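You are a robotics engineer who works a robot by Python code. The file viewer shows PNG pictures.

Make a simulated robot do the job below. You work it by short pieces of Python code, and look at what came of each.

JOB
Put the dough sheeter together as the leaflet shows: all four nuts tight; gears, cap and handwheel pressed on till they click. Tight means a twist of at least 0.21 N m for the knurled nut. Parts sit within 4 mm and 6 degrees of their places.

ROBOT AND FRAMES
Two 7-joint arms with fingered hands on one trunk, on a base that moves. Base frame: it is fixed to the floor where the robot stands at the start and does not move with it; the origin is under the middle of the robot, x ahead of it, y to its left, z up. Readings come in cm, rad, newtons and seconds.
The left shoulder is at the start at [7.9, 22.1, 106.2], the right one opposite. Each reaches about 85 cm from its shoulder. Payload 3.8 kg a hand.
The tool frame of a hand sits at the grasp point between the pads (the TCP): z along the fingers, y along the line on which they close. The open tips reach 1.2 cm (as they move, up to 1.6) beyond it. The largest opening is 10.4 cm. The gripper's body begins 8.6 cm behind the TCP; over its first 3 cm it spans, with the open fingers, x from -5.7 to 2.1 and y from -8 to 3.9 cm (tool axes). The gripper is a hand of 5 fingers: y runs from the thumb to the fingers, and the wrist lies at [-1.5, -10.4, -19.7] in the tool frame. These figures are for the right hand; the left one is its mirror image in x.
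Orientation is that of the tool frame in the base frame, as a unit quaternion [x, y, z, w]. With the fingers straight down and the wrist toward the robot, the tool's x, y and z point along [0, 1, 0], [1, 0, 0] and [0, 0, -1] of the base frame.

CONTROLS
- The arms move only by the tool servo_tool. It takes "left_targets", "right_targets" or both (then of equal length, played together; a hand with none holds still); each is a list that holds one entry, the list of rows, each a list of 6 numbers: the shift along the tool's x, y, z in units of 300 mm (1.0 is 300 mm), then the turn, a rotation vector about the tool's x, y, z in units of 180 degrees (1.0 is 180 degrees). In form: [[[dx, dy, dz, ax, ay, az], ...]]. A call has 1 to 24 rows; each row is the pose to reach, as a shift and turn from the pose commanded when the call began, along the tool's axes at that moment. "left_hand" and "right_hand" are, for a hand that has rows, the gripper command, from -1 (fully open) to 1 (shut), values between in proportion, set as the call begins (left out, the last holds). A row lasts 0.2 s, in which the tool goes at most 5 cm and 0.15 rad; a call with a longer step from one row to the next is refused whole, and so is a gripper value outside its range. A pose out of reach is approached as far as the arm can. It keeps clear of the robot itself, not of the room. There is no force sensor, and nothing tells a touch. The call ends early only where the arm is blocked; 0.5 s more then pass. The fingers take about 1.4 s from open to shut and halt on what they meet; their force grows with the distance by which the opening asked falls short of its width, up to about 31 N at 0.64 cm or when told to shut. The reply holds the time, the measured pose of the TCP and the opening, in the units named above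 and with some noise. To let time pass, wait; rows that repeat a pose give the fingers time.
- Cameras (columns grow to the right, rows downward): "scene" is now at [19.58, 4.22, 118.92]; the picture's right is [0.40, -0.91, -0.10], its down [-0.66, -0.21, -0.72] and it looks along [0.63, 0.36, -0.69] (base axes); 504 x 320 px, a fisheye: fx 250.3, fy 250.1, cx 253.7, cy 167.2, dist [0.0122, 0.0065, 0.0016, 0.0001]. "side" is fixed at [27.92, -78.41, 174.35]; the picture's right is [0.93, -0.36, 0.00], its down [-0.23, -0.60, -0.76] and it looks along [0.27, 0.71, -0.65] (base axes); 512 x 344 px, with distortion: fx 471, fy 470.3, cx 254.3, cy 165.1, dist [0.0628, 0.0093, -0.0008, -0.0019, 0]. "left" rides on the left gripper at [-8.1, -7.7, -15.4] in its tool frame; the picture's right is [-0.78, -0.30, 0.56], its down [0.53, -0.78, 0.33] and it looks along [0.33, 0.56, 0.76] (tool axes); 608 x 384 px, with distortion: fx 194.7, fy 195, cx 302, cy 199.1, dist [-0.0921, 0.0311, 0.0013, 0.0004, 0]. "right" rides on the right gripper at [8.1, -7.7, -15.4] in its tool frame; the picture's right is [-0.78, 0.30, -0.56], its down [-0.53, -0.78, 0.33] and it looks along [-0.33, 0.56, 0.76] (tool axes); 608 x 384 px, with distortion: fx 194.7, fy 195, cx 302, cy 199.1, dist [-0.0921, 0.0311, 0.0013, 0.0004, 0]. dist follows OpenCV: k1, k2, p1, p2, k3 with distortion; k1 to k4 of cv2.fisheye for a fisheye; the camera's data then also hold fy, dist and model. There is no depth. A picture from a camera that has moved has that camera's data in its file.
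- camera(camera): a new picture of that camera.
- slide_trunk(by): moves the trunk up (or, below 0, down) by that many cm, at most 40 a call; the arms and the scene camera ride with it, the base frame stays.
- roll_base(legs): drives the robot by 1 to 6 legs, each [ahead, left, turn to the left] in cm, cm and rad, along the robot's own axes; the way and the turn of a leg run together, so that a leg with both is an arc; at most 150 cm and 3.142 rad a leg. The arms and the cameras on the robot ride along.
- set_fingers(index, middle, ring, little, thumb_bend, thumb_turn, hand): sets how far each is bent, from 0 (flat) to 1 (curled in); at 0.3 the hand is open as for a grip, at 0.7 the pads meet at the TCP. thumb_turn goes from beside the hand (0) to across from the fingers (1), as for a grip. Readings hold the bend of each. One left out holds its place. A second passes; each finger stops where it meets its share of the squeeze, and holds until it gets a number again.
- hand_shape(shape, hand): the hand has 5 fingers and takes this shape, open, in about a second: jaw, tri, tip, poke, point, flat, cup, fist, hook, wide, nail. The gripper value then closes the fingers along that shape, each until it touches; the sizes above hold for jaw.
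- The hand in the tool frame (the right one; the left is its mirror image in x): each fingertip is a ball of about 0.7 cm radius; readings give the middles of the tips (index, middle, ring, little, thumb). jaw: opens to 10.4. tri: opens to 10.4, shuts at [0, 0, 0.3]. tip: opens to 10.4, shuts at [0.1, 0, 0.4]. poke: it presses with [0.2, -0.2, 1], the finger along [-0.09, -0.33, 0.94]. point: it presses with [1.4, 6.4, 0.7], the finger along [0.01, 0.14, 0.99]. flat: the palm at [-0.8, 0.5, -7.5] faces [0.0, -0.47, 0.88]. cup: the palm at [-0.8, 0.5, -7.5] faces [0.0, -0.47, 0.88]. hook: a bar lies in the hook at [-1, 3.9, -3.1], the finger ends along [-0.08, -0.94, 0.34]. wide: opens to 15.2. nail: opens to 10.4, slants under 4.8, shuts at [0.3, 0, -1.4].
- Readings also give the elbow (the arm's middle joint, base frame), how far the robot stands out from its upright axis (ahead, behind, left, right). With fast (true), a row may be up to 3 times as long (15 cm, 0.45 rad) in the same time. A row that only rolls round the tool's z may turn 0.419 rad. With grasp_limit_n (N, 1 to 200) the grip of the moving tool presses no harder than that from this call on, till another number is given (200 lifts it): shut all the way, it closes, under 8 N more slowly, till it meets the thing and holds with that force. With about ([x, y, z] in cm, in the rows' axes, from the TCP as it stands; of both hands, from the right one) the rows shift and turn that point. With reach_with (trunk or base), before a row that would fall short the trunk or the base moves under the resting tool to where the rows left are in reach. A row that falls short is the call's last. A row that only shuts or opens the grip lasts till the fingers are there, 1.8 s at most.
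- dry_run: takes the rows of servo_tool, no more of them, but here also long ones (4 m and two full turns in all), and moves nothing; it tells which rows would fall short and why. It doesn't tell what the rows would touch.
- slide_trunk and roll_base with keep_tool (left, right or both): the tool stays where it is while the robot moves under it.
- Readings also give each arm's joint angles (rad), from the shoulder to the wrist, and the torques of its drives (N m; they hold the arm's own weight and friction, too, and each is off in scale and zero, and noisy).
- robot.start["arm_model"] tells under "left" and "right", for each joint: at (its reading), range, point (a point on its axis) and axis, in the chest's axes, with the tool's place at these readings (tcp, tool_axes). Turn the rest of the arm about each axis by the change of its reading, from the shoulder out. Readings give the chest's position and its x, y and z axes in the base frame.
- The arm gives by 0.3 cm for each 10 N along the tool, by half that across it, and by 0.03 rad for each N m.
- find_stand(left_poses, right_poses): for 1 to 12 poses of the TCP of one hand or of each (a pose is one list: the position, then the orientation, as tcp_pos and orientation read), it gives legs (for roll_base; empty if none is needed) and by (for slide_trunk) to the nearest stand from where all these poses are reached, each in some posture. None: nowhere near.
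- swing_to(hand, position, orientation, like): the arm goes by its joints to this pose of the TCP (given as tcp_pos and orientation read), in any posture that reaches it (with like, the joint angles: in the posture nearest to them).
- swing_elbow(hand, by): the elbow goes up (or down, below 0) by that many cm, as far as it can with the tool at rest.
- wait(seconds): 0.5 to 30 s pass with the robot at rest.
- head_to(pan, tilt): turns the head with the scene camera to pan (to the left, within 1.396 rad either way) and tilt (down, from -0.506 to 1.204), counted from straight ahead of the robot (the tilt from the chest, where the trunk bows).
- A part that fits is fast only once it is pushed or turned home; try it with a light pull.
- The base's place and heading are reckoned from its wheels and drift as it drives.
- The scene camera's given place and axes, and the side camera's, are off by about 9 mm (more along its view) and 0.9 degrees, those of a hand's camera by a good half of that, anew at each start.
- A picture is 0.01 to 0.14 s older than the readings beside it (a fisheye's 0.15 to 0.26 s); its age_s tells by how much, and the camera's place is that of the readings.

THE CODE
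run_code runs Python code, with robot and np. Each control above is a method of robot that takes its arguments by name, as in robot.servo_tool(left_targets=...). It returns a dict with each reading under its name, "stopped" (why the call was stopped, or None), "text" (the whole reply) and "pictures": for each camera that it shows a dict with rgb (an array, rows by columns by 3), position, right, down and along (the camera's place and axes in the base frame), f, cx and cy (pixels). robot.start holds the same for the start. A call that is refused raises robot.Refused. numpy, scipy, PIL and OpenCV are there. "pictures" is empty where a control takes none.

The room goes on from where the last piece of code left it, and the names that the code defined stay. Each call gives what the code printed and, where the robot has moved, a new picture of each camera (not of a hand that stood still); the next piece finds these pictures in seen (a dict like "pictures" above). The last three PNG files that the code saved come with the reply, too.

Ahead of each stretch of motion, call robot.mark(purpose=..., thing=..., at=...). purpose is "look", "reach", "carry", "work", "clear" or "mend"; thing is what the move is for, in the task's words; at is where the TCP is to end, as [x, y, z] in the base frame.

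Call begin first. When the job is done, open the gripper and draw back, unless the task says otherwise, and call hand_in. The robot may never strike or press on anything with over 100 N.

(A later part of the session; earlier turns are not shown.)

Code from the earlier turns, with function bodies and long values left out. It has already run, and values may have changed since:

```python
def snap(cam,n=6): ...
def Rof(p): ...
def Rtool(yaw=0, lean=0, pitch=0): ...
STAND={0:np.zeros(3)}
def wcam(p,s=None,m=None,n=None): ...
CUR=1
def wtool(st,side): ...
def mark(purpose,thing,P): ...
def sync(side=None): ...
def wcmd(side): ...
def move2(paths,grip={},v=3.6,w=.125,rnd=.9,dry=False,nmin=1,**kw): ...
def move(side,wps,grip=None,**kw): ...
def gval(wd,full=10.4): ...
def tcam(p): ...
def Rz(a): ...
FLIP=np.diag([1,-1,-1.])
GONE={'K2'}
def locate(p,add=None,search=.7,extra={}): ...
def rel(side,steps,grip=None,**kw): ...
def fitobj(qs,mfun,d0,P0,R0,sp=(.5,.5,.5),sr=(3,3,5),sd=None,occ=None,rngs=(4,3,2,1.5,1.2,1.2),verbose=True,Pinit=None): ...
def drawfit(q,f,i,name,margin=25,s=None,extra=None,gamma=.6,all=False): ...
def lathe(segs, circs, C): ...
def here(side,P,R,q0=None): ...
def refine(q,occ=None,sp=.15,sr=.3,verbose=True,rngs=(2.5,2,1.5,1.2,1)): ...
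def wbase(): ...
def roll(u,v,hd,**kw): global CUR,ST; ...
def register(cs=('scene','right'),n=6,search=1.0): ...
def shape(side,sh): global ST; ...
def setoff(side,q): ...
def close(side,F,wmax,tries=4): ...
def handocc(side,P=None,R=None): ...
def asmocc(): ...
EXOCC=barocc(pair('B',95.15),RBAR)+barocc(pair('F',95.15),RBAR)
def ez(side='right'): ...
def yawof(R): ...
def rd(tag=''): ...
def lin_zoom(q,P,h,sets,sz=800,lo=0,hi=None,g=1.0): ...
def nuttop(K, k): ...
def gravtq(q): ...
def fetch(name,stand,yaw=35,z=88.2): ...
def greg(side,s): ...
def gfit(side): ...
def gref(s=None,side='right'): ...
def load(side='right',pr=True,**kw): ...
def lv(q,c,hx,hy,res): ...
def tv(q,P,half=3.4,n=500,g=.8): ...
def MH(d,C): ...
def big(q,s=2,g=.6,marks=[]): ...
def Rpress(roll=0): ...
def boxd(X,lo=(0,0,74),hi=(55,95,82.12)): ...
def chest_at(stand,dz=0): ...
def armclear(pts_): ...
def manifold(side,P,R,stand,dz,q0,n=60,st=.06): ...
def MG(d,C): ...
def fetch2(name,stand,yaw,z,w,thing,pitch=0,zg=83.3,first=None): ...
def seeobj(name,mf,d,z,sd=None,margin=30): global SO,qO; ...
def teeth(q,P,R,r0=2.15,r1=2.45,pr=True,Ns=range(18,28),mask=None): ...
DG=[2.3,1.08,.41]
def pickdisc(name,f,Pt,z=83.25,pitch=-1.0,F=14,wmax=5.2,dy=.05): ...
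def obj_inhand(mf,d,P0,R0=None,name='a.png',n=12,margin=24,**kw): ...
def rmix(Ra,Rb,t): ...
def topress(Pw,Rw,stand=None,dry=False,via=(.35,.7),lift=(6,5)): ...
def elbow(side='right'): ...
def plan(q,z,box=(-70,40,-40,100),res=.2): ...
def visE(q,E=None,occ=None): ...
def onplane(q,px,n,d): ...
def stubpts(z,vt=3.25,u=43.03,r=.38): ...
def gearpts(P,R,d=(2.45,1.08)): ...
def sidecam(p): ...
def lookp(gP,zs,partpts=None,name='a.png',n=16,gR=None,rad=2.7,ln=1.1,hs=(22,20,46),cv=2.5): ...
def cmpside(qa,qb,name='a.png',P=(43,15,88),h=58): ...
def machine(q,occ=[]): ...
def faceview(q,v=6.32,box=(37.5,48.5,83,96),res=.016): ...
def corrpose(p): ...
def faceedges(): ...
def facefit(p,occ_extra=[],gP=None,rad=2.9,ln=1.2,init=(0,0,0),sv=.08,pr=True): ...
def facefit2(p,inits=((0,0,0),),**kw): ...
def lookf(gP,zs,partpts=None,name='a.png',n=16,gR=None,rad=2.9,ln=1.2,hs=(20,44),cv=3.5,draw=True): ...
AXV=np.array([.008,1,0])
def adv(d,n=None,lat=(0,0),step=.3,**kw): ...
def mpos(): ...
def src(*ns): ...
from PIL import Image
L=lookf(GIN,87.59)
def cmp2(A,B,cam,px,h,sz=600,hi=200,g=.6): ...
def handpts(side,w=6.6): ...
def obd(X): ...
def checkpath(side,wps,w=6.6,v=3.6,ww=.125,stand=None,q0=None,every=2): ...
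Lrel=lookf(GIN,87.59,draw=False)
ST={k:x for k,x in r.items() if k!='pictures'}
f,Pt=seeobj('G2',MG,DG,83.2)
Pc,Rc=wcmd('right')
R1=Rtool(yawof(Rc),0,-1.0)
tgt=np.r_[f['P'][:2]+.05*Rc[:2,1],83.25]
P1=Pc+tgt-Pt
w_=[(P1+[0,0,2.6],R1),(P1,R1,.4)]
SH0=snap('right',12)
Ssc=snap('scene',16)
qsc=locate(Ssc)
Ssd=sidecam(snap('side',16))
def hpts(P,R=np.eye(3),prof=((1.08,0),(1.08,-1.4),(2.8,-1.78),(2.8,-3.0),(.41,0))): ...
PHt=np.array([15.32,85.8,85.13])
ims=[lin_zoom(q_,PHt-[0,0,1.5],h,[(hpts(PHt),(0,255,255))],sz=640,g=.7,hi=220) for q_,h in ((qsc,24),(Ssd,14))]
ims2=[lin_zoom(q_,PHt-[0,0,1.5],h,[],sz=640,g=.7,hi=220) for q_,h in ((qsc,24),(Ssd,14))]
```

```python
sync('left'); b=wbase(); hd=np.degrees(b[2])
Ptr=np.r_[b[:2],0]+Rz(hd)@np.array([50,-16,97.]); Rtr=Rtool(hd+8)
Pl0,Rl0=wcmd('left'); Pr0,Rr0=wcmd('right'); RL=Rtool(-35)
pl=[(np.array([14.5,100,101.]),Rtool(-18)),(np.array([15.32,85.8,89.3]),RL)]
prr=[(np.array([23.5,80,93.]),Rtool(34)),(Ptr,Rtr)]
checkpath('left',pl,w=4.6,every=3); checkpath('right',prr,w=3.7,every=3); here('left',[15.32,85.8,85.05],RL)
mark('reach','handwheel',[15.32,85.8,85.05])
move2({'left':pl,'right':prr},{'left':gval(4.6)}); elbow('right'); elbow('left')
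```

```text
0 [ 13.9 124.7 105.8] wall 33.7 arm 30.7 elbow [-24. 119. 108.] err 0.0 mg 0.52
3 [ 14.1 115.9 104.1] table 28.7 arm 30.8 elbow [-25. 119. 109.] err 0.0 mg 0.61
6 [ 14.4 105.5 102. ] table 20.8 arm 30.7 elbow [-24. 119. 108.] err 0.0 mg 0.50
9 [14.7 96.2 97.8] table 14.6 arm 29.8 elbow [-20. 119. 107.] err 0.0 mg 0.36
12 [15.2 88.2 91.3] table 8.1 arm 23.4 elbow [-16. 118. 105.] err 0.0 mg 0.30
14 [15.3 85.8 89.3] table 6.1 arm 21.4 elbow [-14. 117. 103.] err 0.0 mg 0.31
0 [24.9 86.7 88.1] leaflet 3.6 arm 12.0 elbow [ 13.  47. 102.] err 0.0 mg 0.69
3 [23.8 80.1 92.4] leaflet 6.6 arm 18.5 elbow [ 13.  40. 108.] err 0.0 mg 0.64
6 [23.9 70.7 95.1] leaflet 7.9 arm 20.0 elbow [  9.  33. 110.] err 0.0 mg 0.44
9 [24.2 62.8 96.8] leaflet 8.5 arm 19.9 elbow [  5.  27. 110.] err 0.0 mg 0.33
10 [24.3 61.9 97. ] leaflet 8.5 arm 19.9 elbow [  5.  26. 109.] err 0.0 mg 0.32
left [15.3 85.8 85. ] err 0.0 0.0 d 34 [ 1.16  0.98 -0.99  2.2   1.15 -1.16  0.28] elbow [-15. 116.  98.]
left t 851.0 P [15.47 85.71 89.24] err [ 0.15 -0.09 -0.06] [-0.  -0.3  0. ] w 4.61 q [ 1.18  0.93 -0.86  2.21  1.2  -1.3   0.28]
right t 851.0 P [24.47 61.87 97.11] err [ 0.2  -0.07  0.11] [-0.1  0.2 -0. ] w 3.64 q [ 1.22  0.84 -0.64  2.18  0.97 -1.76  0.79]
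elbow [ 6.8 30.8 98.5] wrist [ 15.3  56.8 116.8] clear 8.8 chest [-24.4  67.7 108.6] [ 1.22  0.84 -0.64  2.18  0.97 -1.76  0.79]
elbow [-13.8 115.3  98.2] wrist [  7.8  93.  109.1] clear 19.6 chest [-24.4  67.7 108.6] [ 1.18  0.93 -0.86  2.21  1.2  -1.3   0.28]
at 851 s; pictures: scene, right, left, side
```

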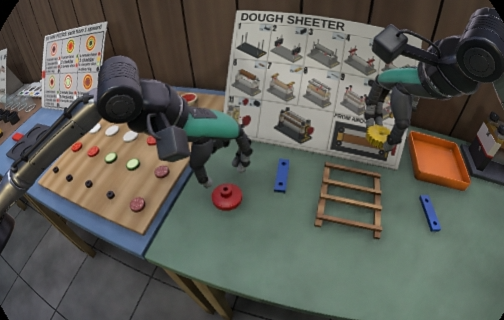

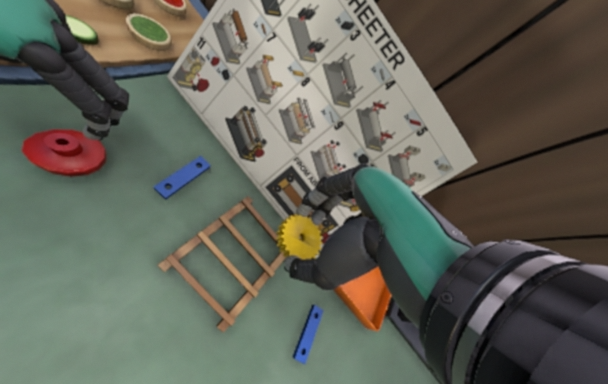

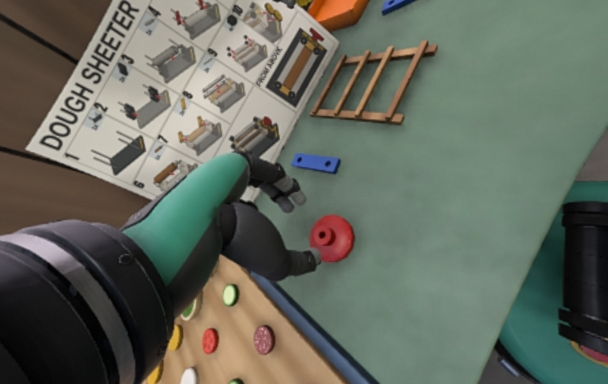

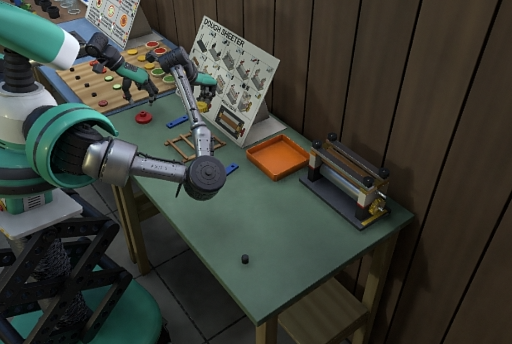

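```python
def MW(d,C):
    rh,hh,R_,h1,h2,R2,r0=d   # origin: hub top; hub radius, hub height, rim radius, rim top, rim bottom, bottom radius, hole
    return lathe([(rh,-hh,0,4),(R_,-h2,-h1,2)],[(rh,0,1,24,1),(r0,0,1,12,0),(rh,-hh,-1,24,1),(R_,-h1,1,48,1),(R2,-h2,-1,48,1)],C)
MW.vd=True
S={c:snap(c,14) for c in ('left','right','scene','side')}; qL=locate(S['left']); qR=locate(S['right']); qS=locate(S['scene']); qD=sidecam(S['side'])
PtL,RtL=setoff('left',qL)
DW0=[1.08,1.2,2.8,1.85,2.9,2.75,.41]
fw=fitobj([qO['right'],locate(SH0),qR,qS],MW,DW0,PHt,np.eye(3),sp=(.3,.3,.1),sr=(.01,.01,.01),sd=[.1,.2,.1,.2,.2,.1,.05],rngs=(2,1.5,1.2,1)); print(fw['P'].round(2))
DW=fw['d'].copy()
fl=fitobj([qL],MW,DW,fw['P'],np.eye(3),occ=handocc('left',PtL,RtL),sp=(.5,.5,.02),sr=(.01,.01,.01),rngs=(3,2,1.5,1.2,1)); print('left sees',fl['P'].round(2),'tool',PtL.round(2))
def ballpts(C,r,q):
    v=q['position']-C; v/=np.linalg.norm(v); e1=np.cross(v,[0,0,1.]); e1/=np.linalg.norm(e1); e2=np.cross(v,e1); a=np.radians(np.arange(0,360,15)); return C+r*(np.cos(a)[:,None]*e1+np.sin(a)[:,None]*e2)
def tipsets(side,P,R,q,col=(255,255,0)): return [(ballpts(P+R@np.array(ST[side+'_fingertips'][i]),.7,q),col) for i in (0,1,4)]
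def hpts(P,R=np.eye(3),d=None):
    d=DW if d is None else d; a=np.radians(np.arange(0,360,6)); return np.vstack([P+np.c_[r*np.cos(a),r*np.sin(a),np.full(len(a),h)]@R.T for r,h in ((d[0],0),(d[0],-d[1]),(d[2],-d[3]),(d[5],-d[4]),(d[6],0))])
ims=[lin_zoom(q_,fw['P']+[0,0,dz],h,[(hpts(fw['P']),(0,255,255))]+tipsets('left',PtL,RtL,q_),sz=900,g=.7,hi=220) for q_,h,dz in ((qL,50,1.5),(qS,42,1.5),(qR,70,1.5),(qD,24,1.5))]
Image.fromarray(np.vstack([np.hstack(ims[:2]),np.hstack(ims[2:])])).save('a.png')
```

```text
pnp left 2 med 0.09 max 0.2 [ 0.02 -0.05  0.07] [-1.4 -7.2 -2.5]
 pnp right 4 med 0.09 max 0.2 [ 0.02  0.02 -0.12] [ 1.5 -0.  -0.1]
 pnp scene 4 med 0.10 max 0.3 [-0.01 -0.01  0.01] [-1.3 -1.5 -0.2]
 off [ 0.21 -0.06  0.26] [ 0.15 -0.79  0.02]
 pnp right 1 med 0.01 max 0.0 [-0.01 -0.08  0.05] [-1.9 -0.4 -1. ]
fit n [114, 87, 116, 126] med 0.25 px dP [ 0.03 -0.06 -0.07] dR [ 0.  0. -0.] sd [0.   0.   0.01] [0. 0. 0.] d [1.09 1.35 2.81 1.76 2.9  2.84 0.44]
[15.35 85.74 85.06]
fit n [115] med 0.19 px dP [-0.03  0.04 -0.01] dR [-0. -0.  0.] sd [0.01 0.01 0.02] [0. 0. 0.] d 
left sees [15.31 85.78 85.06] tool [15.53 85.74 89.56]
at 851 s; pictures: a.png
```

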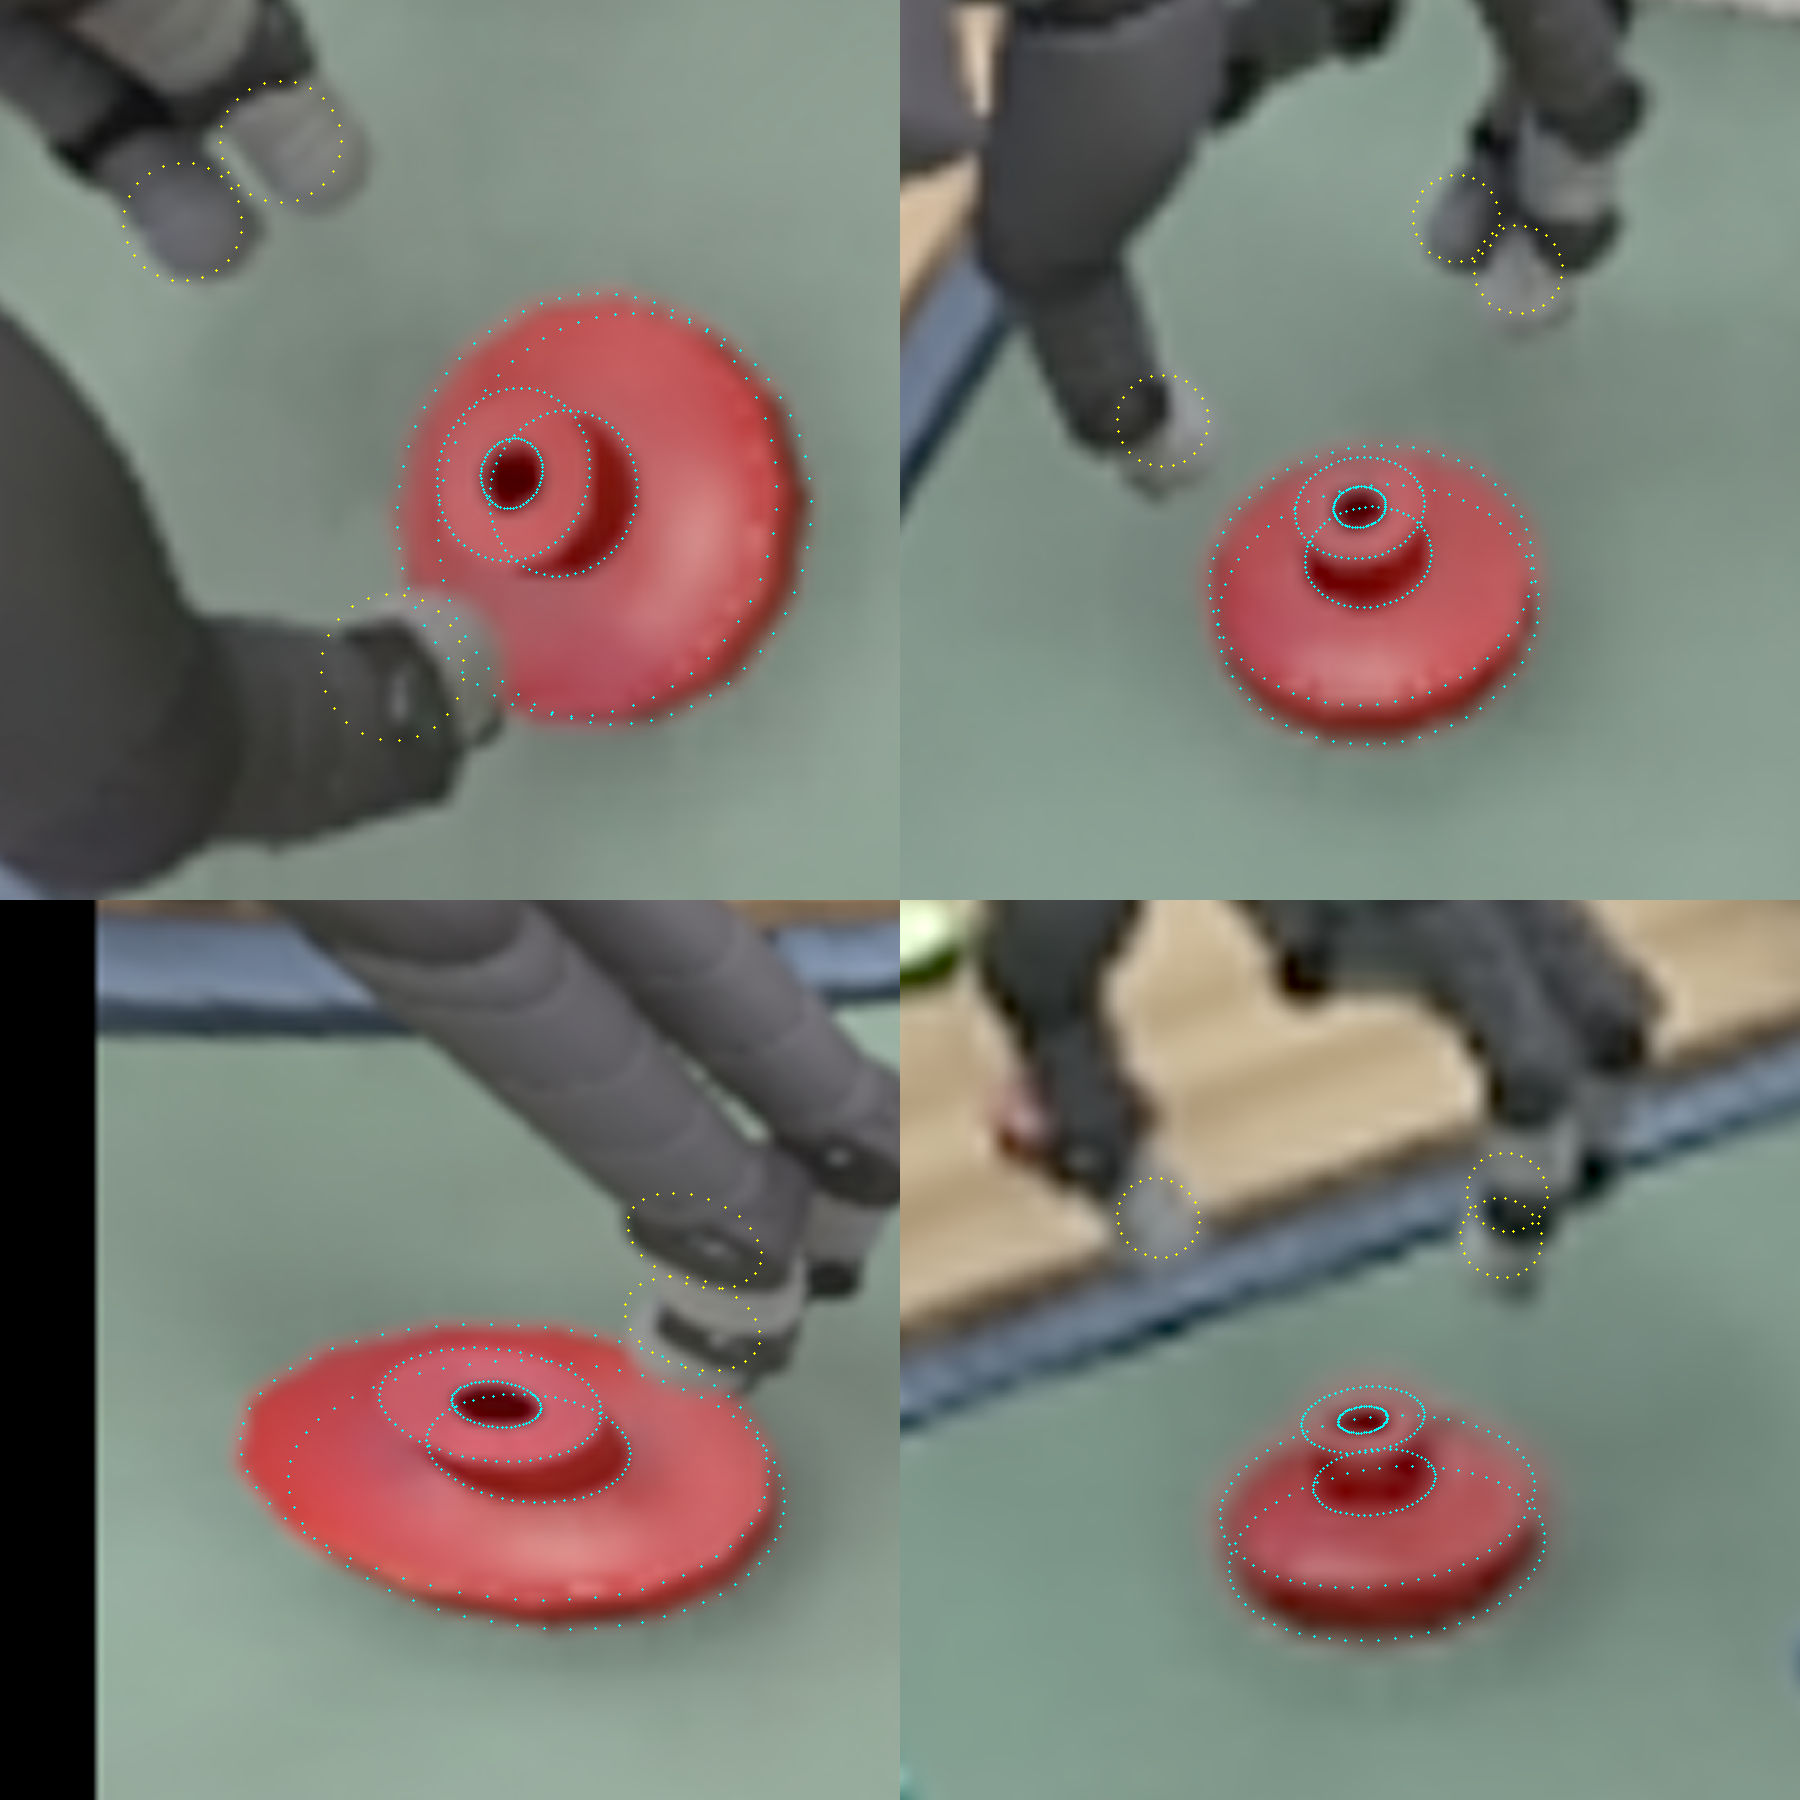

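```python
Pc,Rc=wcmd('left'); P1=Pc+[-.07,.09,-4.22]
move('left',[(P1+[0,0,1.2],Rc),(P1,Rc,.4)],nmin=4); print(ez('left').round(2))
close('left',14,2.6); GONE.add('H')
S2={c:snap(c,10) for c in ('left','scene')}
mark('carry','handwheel',[15,12,100])
rel('left',[(0,0,.6),(0,0,1.5),(0,.2,3),(0,.6,4.5)]); print(ST['left_fingertips'],ST['left_gripper_width'])
p=snap('left',12); qq=tcam(p); hl=fitobj([qq],MW,DW,np.array([0,-.1,-.05]),FLIP,occ=handocc('left'),sp=(.4,.4,.4),sr=(4,4,.01),rngs=(4,3,2,1.5,1.2,1)); print(hl['P'].round(2),np.degrees(hl['R'][:2,2]).round(1)); drawfit(qq,hl,0,'a.png',margin=24)
```

```text
left t 852.5 P [15.37 85.79 85.08] err [ 0.12 -0.1   0.  ] [ 0.  -0.5  0.3] w 4.61 q [ 1.09  0.95 -0.9   2.21  1.12 -1.22  0.26]
[ 0.12 -0.1   0.  ]
left t 854.4 P [15.37 85.8  85.1 ] err [ 0.12 -0.09  0.02] [ 0.  -0.5  0.3] w 1.47 q [ 1.09  0.95 -0.9   2.21  1.12 -1.22  0.26]
[[-0.88, 1.25, 0.42], [0.87, 1.22, 0.38], [2.5, -0.78, -5.49], [3.61, -0.86, -6.18], [0.02, -1.97, 0.27]]
left t 855.6 P [15.38 86.38 89.52] err [ 0.13 -0.11 -0.06] [ 0.  -0.5  0.3] w 1.47 q [ 1.18  0.96 -0.86  2.21  1.22 -1.29  0.26]
[[-0.88, 1.25, 0.42], [0.82, 1.19, 0.25], [2.51, -0.66, -6.41], [3.6, -0.65, -6.83], [-0.06, -1.72, 0.32]] 1.47
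fit n [47] med 0.26 px dP [0.02 0.16 0.23] dR [ 2.7  6.5 -0. ] sd [0.05 0.06 0.12] [1.1 0.9 0. ] d 
[ 0.02 -0.26 -0.28] [6.5 2.6]
at 856 s; pictures: scene, left, side, a.png
```

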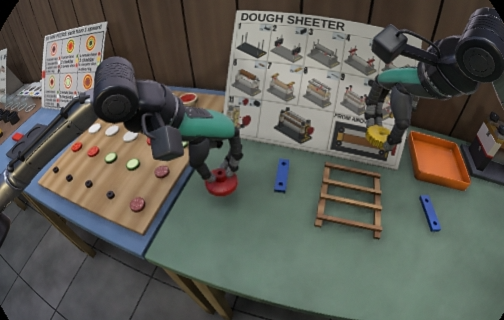

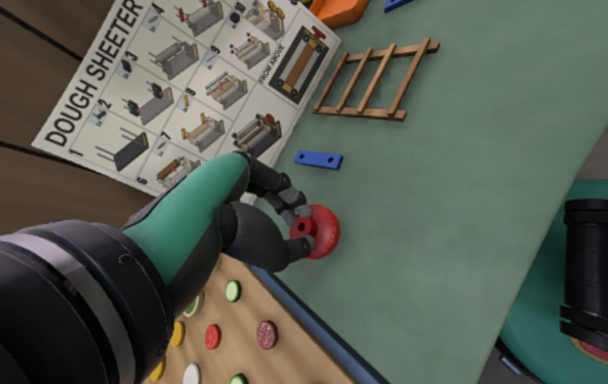

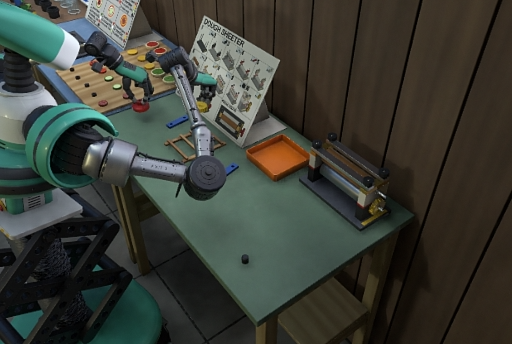

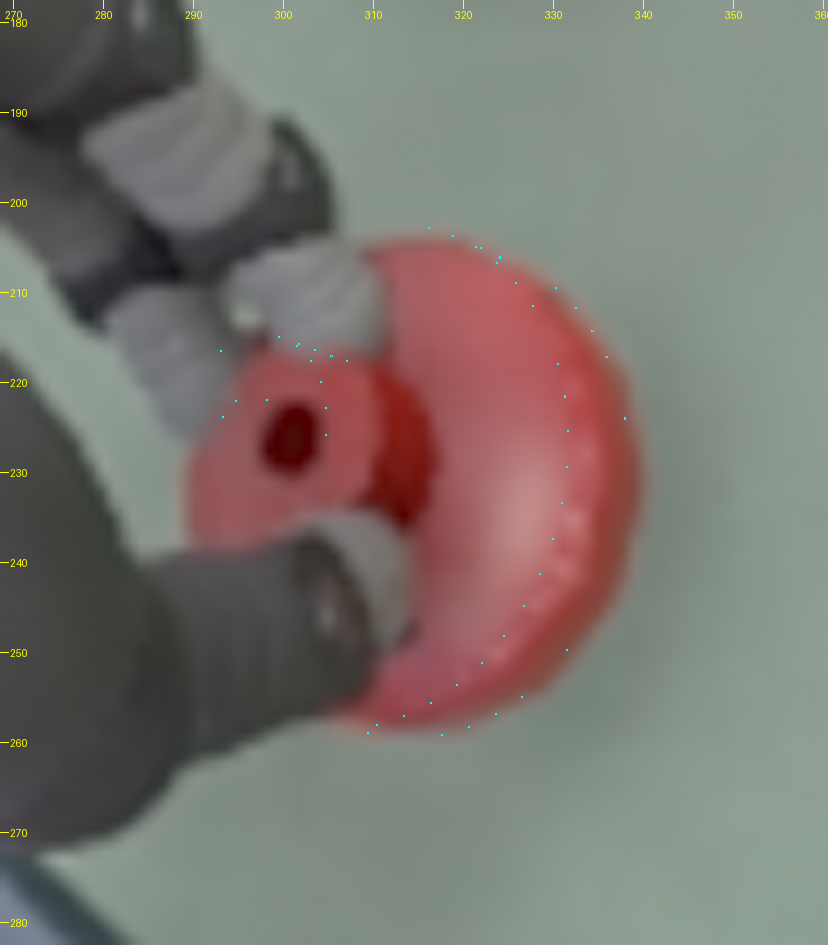

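```python
mark('carry','second gear',[43.05,4.8,92.34])
roll(-26.3,11.5,1.5)
r=robot.head_to(pan=-0.42,tilt=0.52); ST={k:x for k,x in r.items() if k!='pictures'}
S,qs_=register(cs=('scene','left','right'),search=2.0)
S,qs_=register(cs=('scene','left','right'),search=1.0)
b=wbase(); print(b[:2].round(2),np.degrees(b[2]).round(2)); print(wcmd('left')[0].round(1),wcmd('right')[0].round(1)); elbow()
```

```text
roll [ -5.09 -54.97  -0.19] None -> [-26.2  12.7] 1.3
stand shift [0. 0. 0.] {'scene': 0, 'left': 0, 'right': 0}
 pnp scene 2 med 0.05 max 0.1 [-0.01 -0.01 -0.  ] [-0.3  0.4 -0.1]
stand shift [-0.132 -0.072 -0.003] {'scene': 2, 'left': 0, 'right': 0}
 pnp scene 2 med 0.02 max 0.0 [-0. -0.  0.] [ 0.2 -0.3 -0.1]
[-26.33  12.83] 1.07
[19.8 23.4 89.5] [23.7 -2.4 97. ]
elbow [  0.4 -29.5  98.5] wrist [ 13.8  -5.6 116.8] clear 24.5 chest [-23.1  12.8 108.7] [ 1.22  0.84 -0.63  2.18  0.97 -1.76  0.79]
at 861 s; pictures: scene, right, left, side
```

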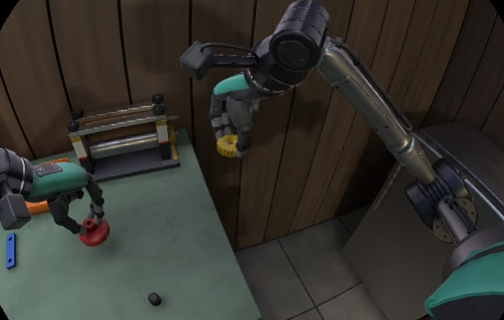

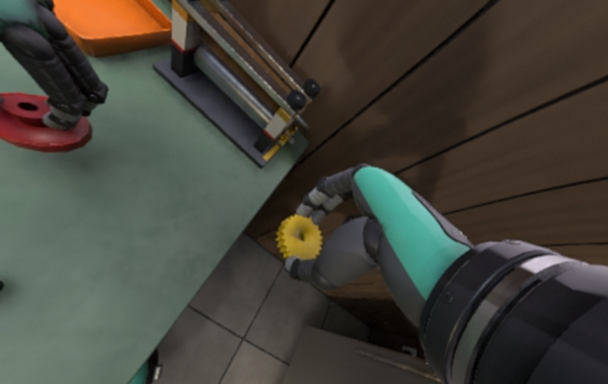

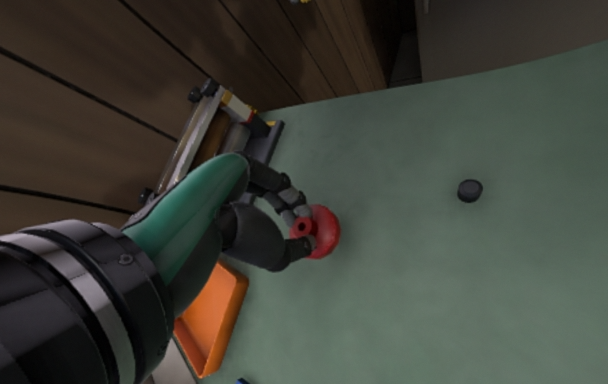

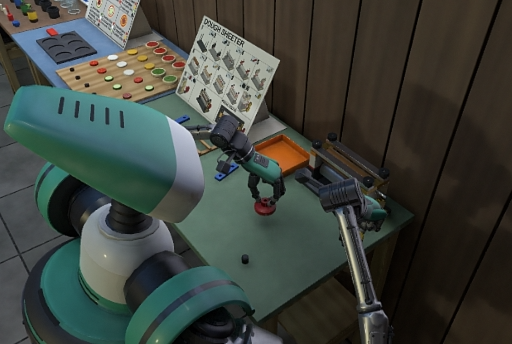

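```python
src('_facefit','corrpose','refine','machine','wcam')
for c in ('scene','right'):
    q0=wcam(S[c]); q1=refine(q0,asmocc()+EXOCC+handocc('right',*wtool(ST,'right'))+handocc('left',*wtool(ST,'left')),sp=.5,sr=.3,verbose=True,rngs=(4,3,2,1.5,1.2,1))
    P=np.array([43,6.3,90.]); Pq=q1['position']+Rof(q1)@Rof(q0).T@(P-q0['position']); print(c,'true-nominal at shafts',(Pq-P).round(2))
```

```text
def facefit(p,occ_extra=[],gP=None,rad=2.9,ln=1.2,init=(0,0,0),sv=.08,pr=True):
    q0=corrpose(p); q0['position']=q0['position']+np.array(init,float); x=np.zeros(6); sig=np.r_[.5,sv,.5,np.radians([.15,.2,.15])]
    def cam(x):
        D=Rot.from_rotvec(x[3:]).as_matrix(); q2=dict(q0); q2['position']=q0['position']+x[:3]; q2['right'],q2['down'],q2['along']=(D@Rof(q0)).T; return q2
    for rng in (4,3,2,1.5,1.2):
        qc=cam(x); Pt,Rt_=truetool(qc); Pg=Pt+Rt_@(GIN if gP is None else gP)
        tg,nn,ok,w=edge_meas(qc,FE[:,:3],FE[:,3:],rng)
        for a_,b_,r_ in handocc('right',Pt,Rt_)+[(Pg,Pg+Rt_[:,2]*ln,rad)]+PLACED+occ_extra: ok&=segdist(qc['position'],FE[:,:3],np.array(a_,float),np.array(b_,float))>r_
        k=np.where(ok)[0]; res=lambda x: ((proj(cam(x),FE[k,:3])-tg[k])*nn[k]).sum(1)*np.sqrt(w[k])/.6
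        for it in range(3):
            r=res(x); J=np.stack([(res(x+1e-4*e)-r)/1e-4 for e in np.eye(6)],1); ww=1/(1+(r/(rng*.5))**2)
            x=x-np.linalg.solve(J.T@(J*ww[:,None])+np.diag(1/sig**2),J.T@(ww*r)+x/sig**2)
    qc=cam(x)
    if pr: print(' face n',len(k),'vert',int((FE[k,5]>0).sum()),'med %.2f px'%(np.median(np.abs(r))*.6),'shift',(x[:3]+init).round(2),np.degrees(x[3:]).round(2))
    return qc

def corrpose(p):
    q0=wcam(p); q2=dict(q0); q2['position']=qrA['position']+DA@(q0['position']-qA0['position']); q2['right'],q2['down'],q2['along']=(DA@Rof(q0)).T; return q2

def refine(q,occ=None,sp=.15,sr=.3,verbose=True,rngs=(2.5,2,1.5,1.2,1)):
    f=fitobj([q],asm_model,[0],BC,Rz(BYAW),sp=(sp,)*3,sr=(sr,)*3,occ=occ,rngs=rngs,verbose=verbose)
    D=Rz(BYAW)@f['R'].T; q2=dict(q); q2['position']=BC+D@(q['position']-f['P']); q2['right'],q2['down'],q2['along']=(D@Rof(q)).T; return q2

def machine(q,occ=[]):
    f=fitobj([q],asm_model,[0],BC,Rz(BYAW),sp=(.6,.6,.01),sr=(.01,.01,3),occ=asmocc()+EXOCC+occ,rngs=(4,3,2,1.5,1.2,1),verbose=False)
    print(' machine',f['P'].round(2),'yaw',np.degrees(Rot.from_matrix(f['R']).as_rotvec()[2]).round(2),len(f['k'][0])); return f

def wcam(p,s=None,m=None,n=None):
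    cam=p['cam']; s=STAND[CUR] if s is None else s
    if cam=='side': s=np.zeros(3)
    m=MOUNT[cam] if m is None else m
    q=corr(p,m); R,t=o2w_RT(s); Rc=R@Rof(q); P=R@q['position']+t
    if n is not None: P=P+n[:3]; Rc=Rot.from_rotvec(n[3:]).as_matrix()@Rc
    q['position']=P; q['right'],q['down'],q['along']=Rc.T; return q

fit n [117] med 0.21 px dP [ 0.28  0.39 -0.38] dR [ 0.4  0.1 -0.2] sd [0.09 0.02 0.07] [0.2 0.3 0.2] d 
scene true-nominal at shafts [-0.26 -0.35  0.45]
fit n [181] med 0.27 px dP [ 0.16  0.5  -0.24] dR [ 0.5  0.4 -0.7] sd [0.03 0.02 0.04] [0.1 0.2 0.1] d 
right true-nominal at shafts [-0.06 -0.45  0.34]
at 861 s; pictures: none, as the robot has not moved
```

```python
def scoff(p,s=None,occ=[]):
    q0=wcam(p,s=s); q1=refine(q0,asmocc()+EXOCC+occ,sp=.5,sr=.15,verbose=False,rngs=(4,3,2,1.5,1.2,1))
    out=[]
    for P in (np.array([43,6.3,90.]),np.array([43,27,90.])):
        Pq=q1['position']+Rof(q1)@Rof(q0).T@(P-q0['position']); out.append(Pq-P)
    return np.array(out)
sprev=STAND[CUR-2]
gocc=[(np.array([43.05,4.7,87.6]),np.array([43.05,5.8,87.6]),2.7)]
print('prev L',scoff(L['S']['scene'],sprev,handocc('right',L['Pt'],L['Rt'])+gocc).round(2))
print('prev rel',scoff(Lrel['S']['scene'],sprev,handocc('right',L['Pt'],L['Rt'])+gocc).round(2))
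print('now',scoff(snap('scene',16),None,gocc+handocc('left',*wtool(ST,'left'))).round(2))
print(STAND[CUR],sprev)
```

```text
prev L [[-0.15 -0.04  0.4 ]
 [-0.18 -0.04  0.32]]
prev rel [[-0.16  0.02  0.4 ]
 [-0.2   0.02  0.33]]
now [[-0.34 -0.36  0.46]
 [-0.36 -0.36  0.41]]
[-0.722 -1.083 -0.012] [-0.689 -0.858 -0.008]
at 861 s; pictures: none, as the robot has not moved
```

```python
STAND[CUR]=STAND[CUR]+[-.18,-.35,0]
G2IN=np.array([-.04,-.40,.12]); RP=Rz(-.05)@Rpress(-10)
Pt_=np.array([43.05,0,92.32])-RP@G2IN; Ph=np.array([Pt_[0]-.40-.06,-4,Pt_[2]]); print(Ph)
P0,R0=wcmd('right')
wr=[(np.array([31,-5,98.]),rmix(R0,RP,.42)),(np.array([39,-5.5,95.]),rmix(R0,RP,.85)),(Ph,RP)]
wl=[(np.array([19,32,94.]),Rtool(-35)),(np.array([19,40,96.]),Rtool(-25))]
checkpath('right',wr,w=3.7,every=3); checkpath('left',wl,w=1.5,every=3)
move2({'right':wr,'left':wl},dry=True)
```

```text
[42.977 -4.    92.429]
0 [23.9 -2.8 97.1] mach 11.9 arm 27.6 elbow [ -2. -34. 107.] err 0.0 mg 0.33
3 [27.5 -3.9 97.5] shafts 11.4 arm 27.8 elbow [ -5. -36. 106.] err 0.0 mg 0.46
6 [31.8 -5.  97.6] shafts 10.0 arm 27.5 elbow [ -6. -36. 102.] err 0.0 mg 0.66
9 [36.2 -5.3 96.1] shafts 8.0 arm 21.9 elbow [ -4. -28.  90.] err 0.0 mg 0.92
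12 [41.1 -4.7 93.6] wall 6.1 arm 11.4 elbow [ -1. -18.  87.] err 0.0 mg 0.71
14 [43.  -4.  92.4] wall 4.3 arm 9.2 elbow [  1. -16.  87.] err 0.0 mg 0.62
0 [19.6 23.8 89.9] table 6.6 arm 12.3 elbow [ -5.  59. 101.] err 0.0 mg 0.30
3 [19.1 31.3 93.4] table 10.2 arm 18.2 elbow [-10.  62. 106.] err 0.0 mg 0.26
6 [19.  39.1 95.8] table 12.6 arm 22.7 elbow [-16.  64. 108.] err 0.0 mg 0.29
7 [19. 40. 96.] table 12.8 arm 23.1 elbow [-16.  64. 108.] err 0.0 mg 0.29
every row is in reach
left fingertips at the last pose, as now bent (base frame): [[57.9, 19.2, 95.7], [58.2, 20.9, 95.8], [56.8, 22.8, 102.7], [56.9, 24.0, 103.1], [55.2, 20.5, 95.8]]
right fingertips at the last pose, as now bent (base frame): [[94.6, -14.0, 93.6], [94.8, -13.9, 92.0], [94.6, -21.2, 89.9], [94.7, -21.8, 88.7], [89.8, -15.5, 91.8]]
at 861 s; pictures: scene, side
```

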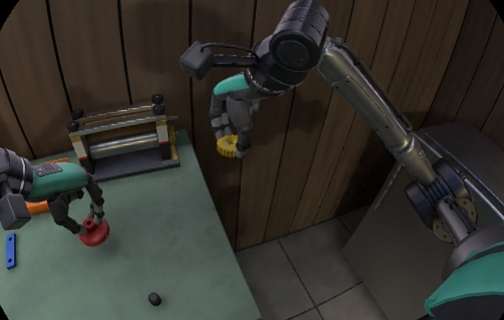

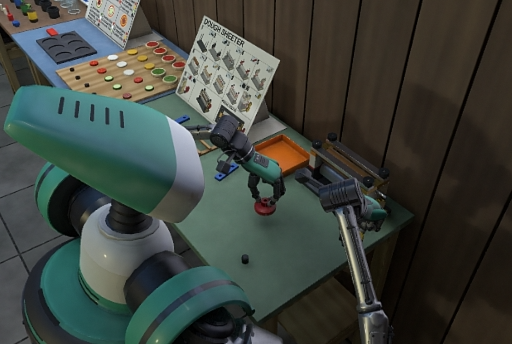

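```python
move2({'right':wr,'left':wl}); elbow()
PLACED=[(np.array([43.05,4.7,87.6]),np.array([43.05,5.8,87.6]),2.65)]
g2=obj_inhand(MG,DG,G2IN,name=None); 
K=lookf(G2IN,92.34,hs=(26,50),cv=1)
```

```text
right t 864.0 P [43.03 -4.17 92.35] err [ 0.05 -0.17 -0.08] [-0.1  0.1 -0. ] w 3.66 q [ 0.89  0.33 -0.02  1.02  1.89 -1.06 -0.05]
left t 864.0 P [18.91 40.07 96.04] err [-0.09  0.07  0.04] [-0.1 -0.3 -0.1] w 1.28 q [ 1.1   1.52 -0.6   2.22  1.55 -1.18  0.26]
elbow [  0.7 -18.6  87.9] wrist [ 33.2 -23.8  89.3] clear 12.0 chest [-23.2  12.4 108.7] [ 0.89  0.33 -0.02  1.02  1.89 -1.06 -0.05]
fit n [35] med 0.33 px dP [-0.06  0.05  0.  ] dR [-1.3  2.4  0. ] sd [0.04 0.05 0.09] [1.7 1.4 0. ] d 
 in tool [-0.1  -0.45  0.12] axis [ 2.4 -1.3]
 face score 73 shift [-0.09 -0.02  0.21]
 true-cmd [ 0.59 -0.36  0.02] [-0.5   0.26  0.54] part [43.18 -4.24 92.34] off [0.13 0.  ]
at 864 s; pictures: scene, right, left, side, a.png
```

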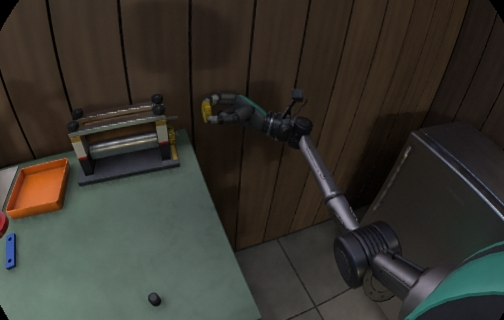

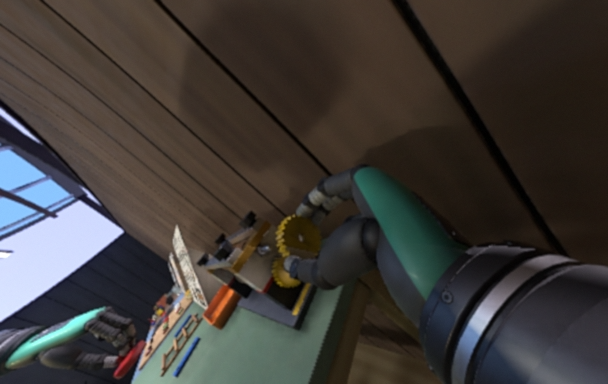

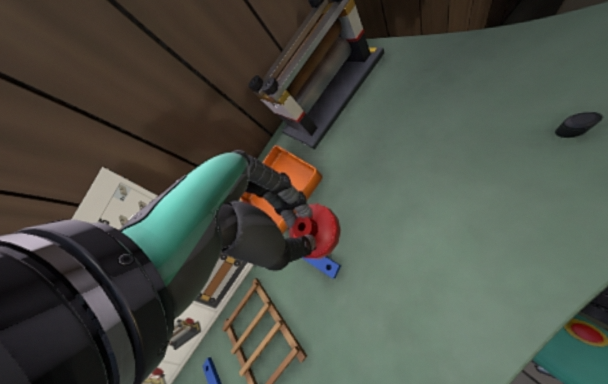

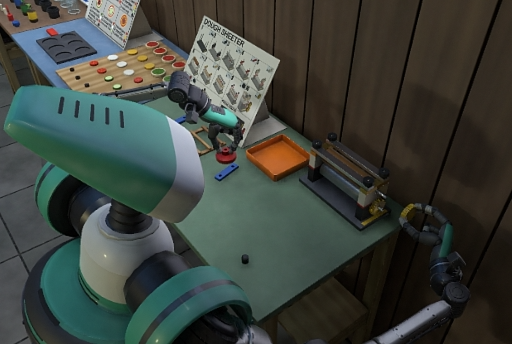

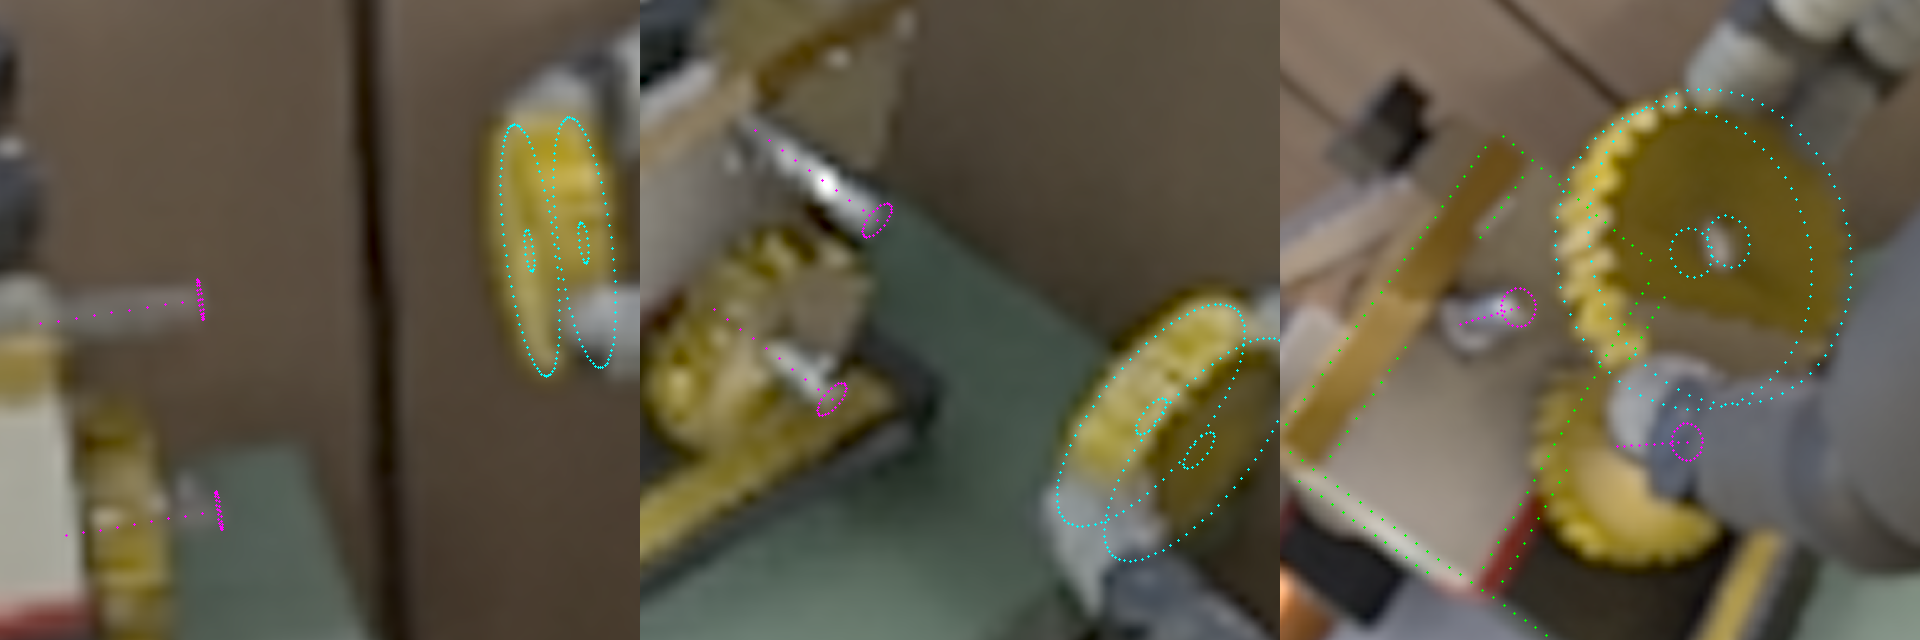

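```python
print(ST['left_fingertips'],ST['left_gripper_width'],ST['left_bend'])
p=snap('left',12); qq=tcam(p); hl=fitobj([qq],MW,DW,np.array([0,-.1,-.05]),FLIP,occ=handocc('left'),sp=(.4,.4,.4),sr=(6,6,.01),rngs=(4,3,2,1.5,1.2,1)); print(hl['P'].round(2),np.degrees(hl['R'][:2,2]).round(1))
def cross(P,h=.6): 
    t=np.linspace(-h,h,13)[:,None]; return np.vstack([P+t*[1,0,0],P+t*[0,0,1]])
ims=[]
for X in (L,Lrel,K):
    ims.append(lin_zoom(X['qr'],[43,3.8,92.3],13,[(stubpts(92.34),(255,0,255)),(cross(np.array([43.03,3.25,92.34])),(0,255,0))],sz=600,g=.8,hi=200))
ims2=[lin_zoom(X['qr'],[43,3.8,87.6],13,[(stubpts(87.58),(255,0,255)),(cross(np.array([43.03,3.25,87.58])),(0,255,0))],sz=600,g=.8,hi=200) for X in (L,Lrel)]
ims2.append(lin_zoom(qq,hl['P'],40,[(hpts(hl['P'],hl['R']),(0,255,255))],sz=600,g=.7,hi=200))
Image.fromarray(np.vstack([np.hstack(ims),np.hstack(ims2)])).save('a.png')
```

```text
[[-0.88, 1.25, 0.42], [0.82, 1.19, 0.25], [2.51, -0.44, -6.58], [3.72, -0.55, -7.04], [-0.03, -1.68, 0.32]] 1.28 [0.66, 0.67, 1.0, 1.0, 0.64, 1.0]
fit n [46] med 0.32 px dP [0.1  0.18 0.27] dR [-7.1  0.8  0. ] sd [0.07 0.1  0.17] [1.4 1.  0. ] d 
[ 0.1  -0.28 -0.32] [ 0.8 -7.1]
at 864 s; pictures: a.png
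```

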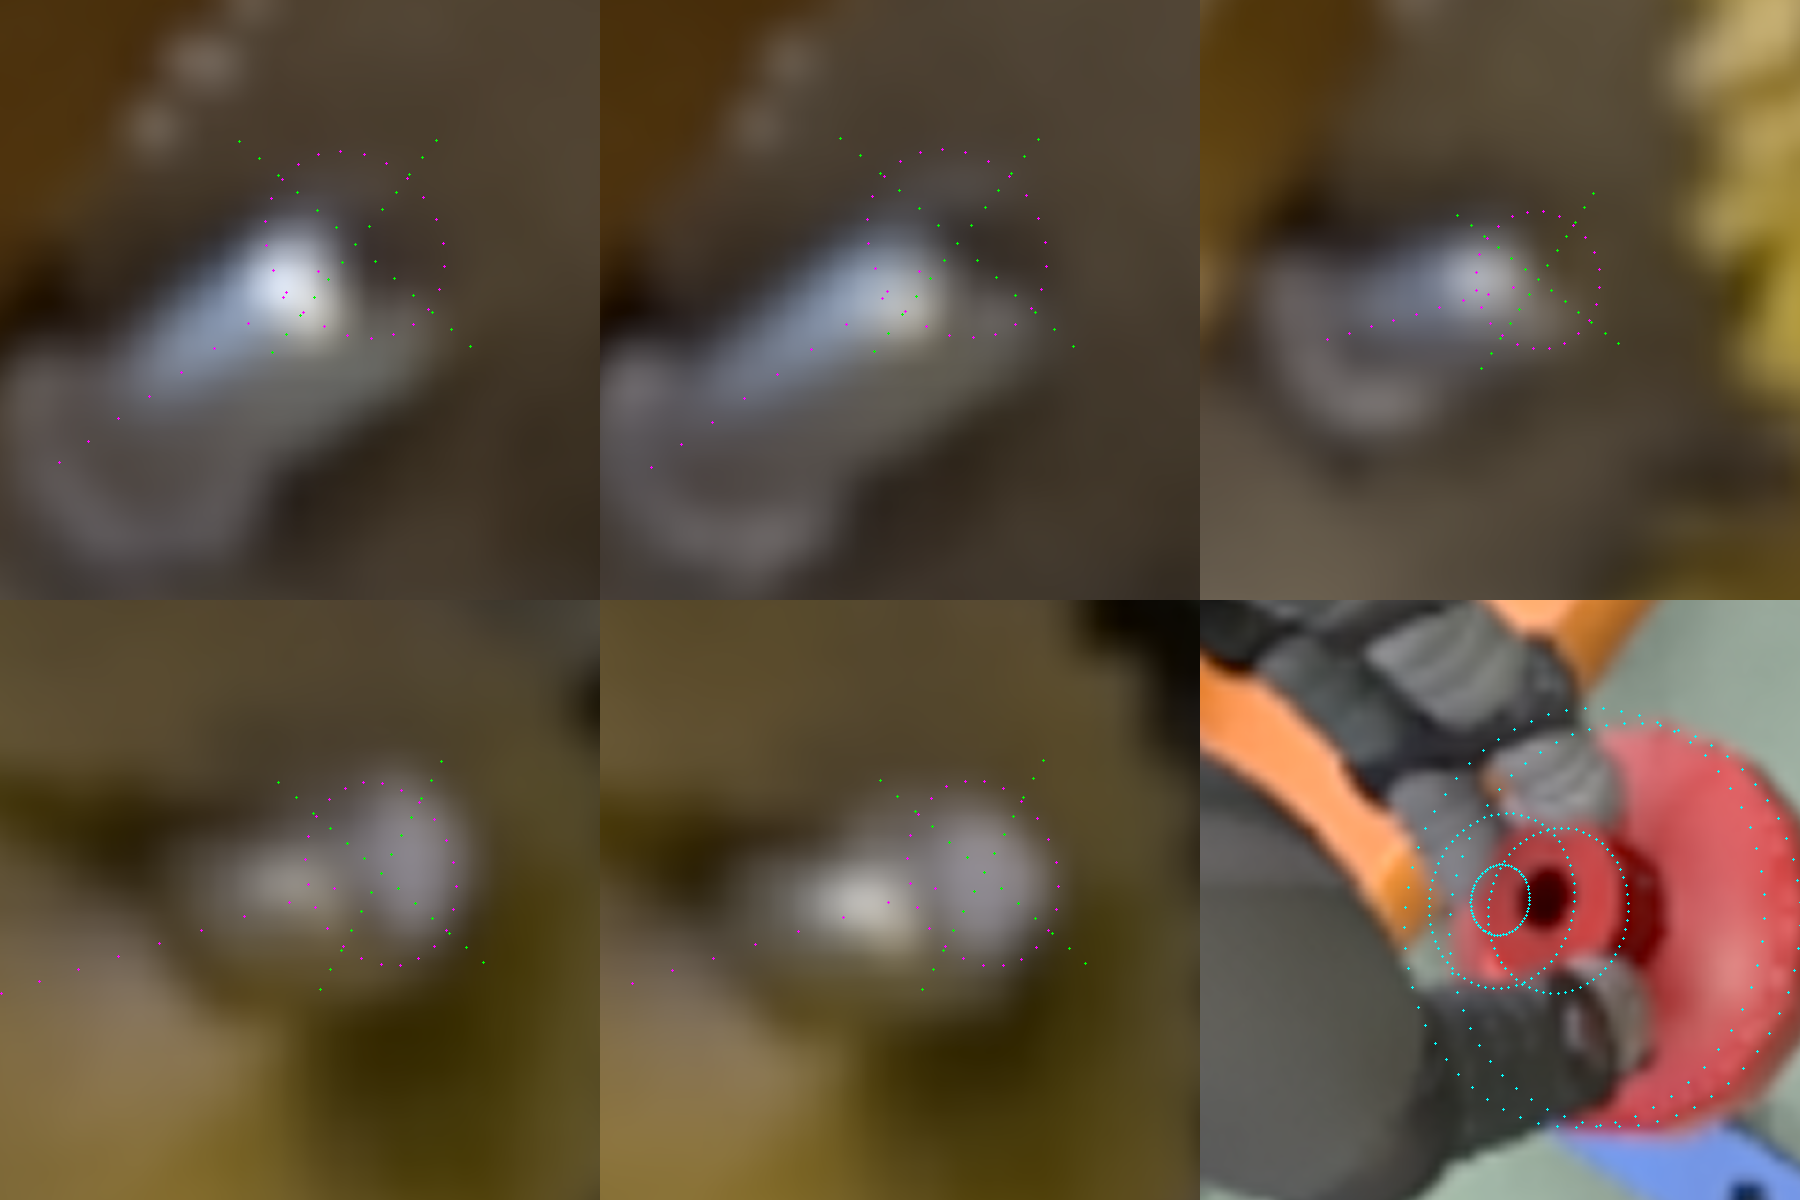

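```python
G2IN=np.array([-.06,-.42,.12])
P0,R0=wcmd('right'); move('right',[(P0+AXV*5.4+[-.02,0,.05],R0,.6)]); tq0=rd()
K=lookf(G2IN,92.37,hs=(20,44),cv=3.5)
```

```text
right t 865.2 P [43.09  1.06 92.52] err [ 0.09 -0.34  0.04] [ 0.2 -0.1  0. ] w 3.66 q [ 0.86  0.26 -0.06  1.1   1.84 -0.96 -0.01]
 865.2 y  -0 z92.48 e[ 0.03  0.09 -0.34] w3.66 (0.82 2.29 0.41) (-0.83 2.25 0.42) (-0.06 -3.09 0.26) [18.73, 2.44, 3.67, 6.21, 1.04, 0.17, -0.05]
 face score 75 shift [-0.06 -0.    0.13]
 true-cmd [ 0.57 -0.35 -0.07] [-0.16  0.25  0.47] part [43.16  1.17 92.28] off [ 0.11 -0.09]
at 865 s; pictures: scene, right, side, a.png
```

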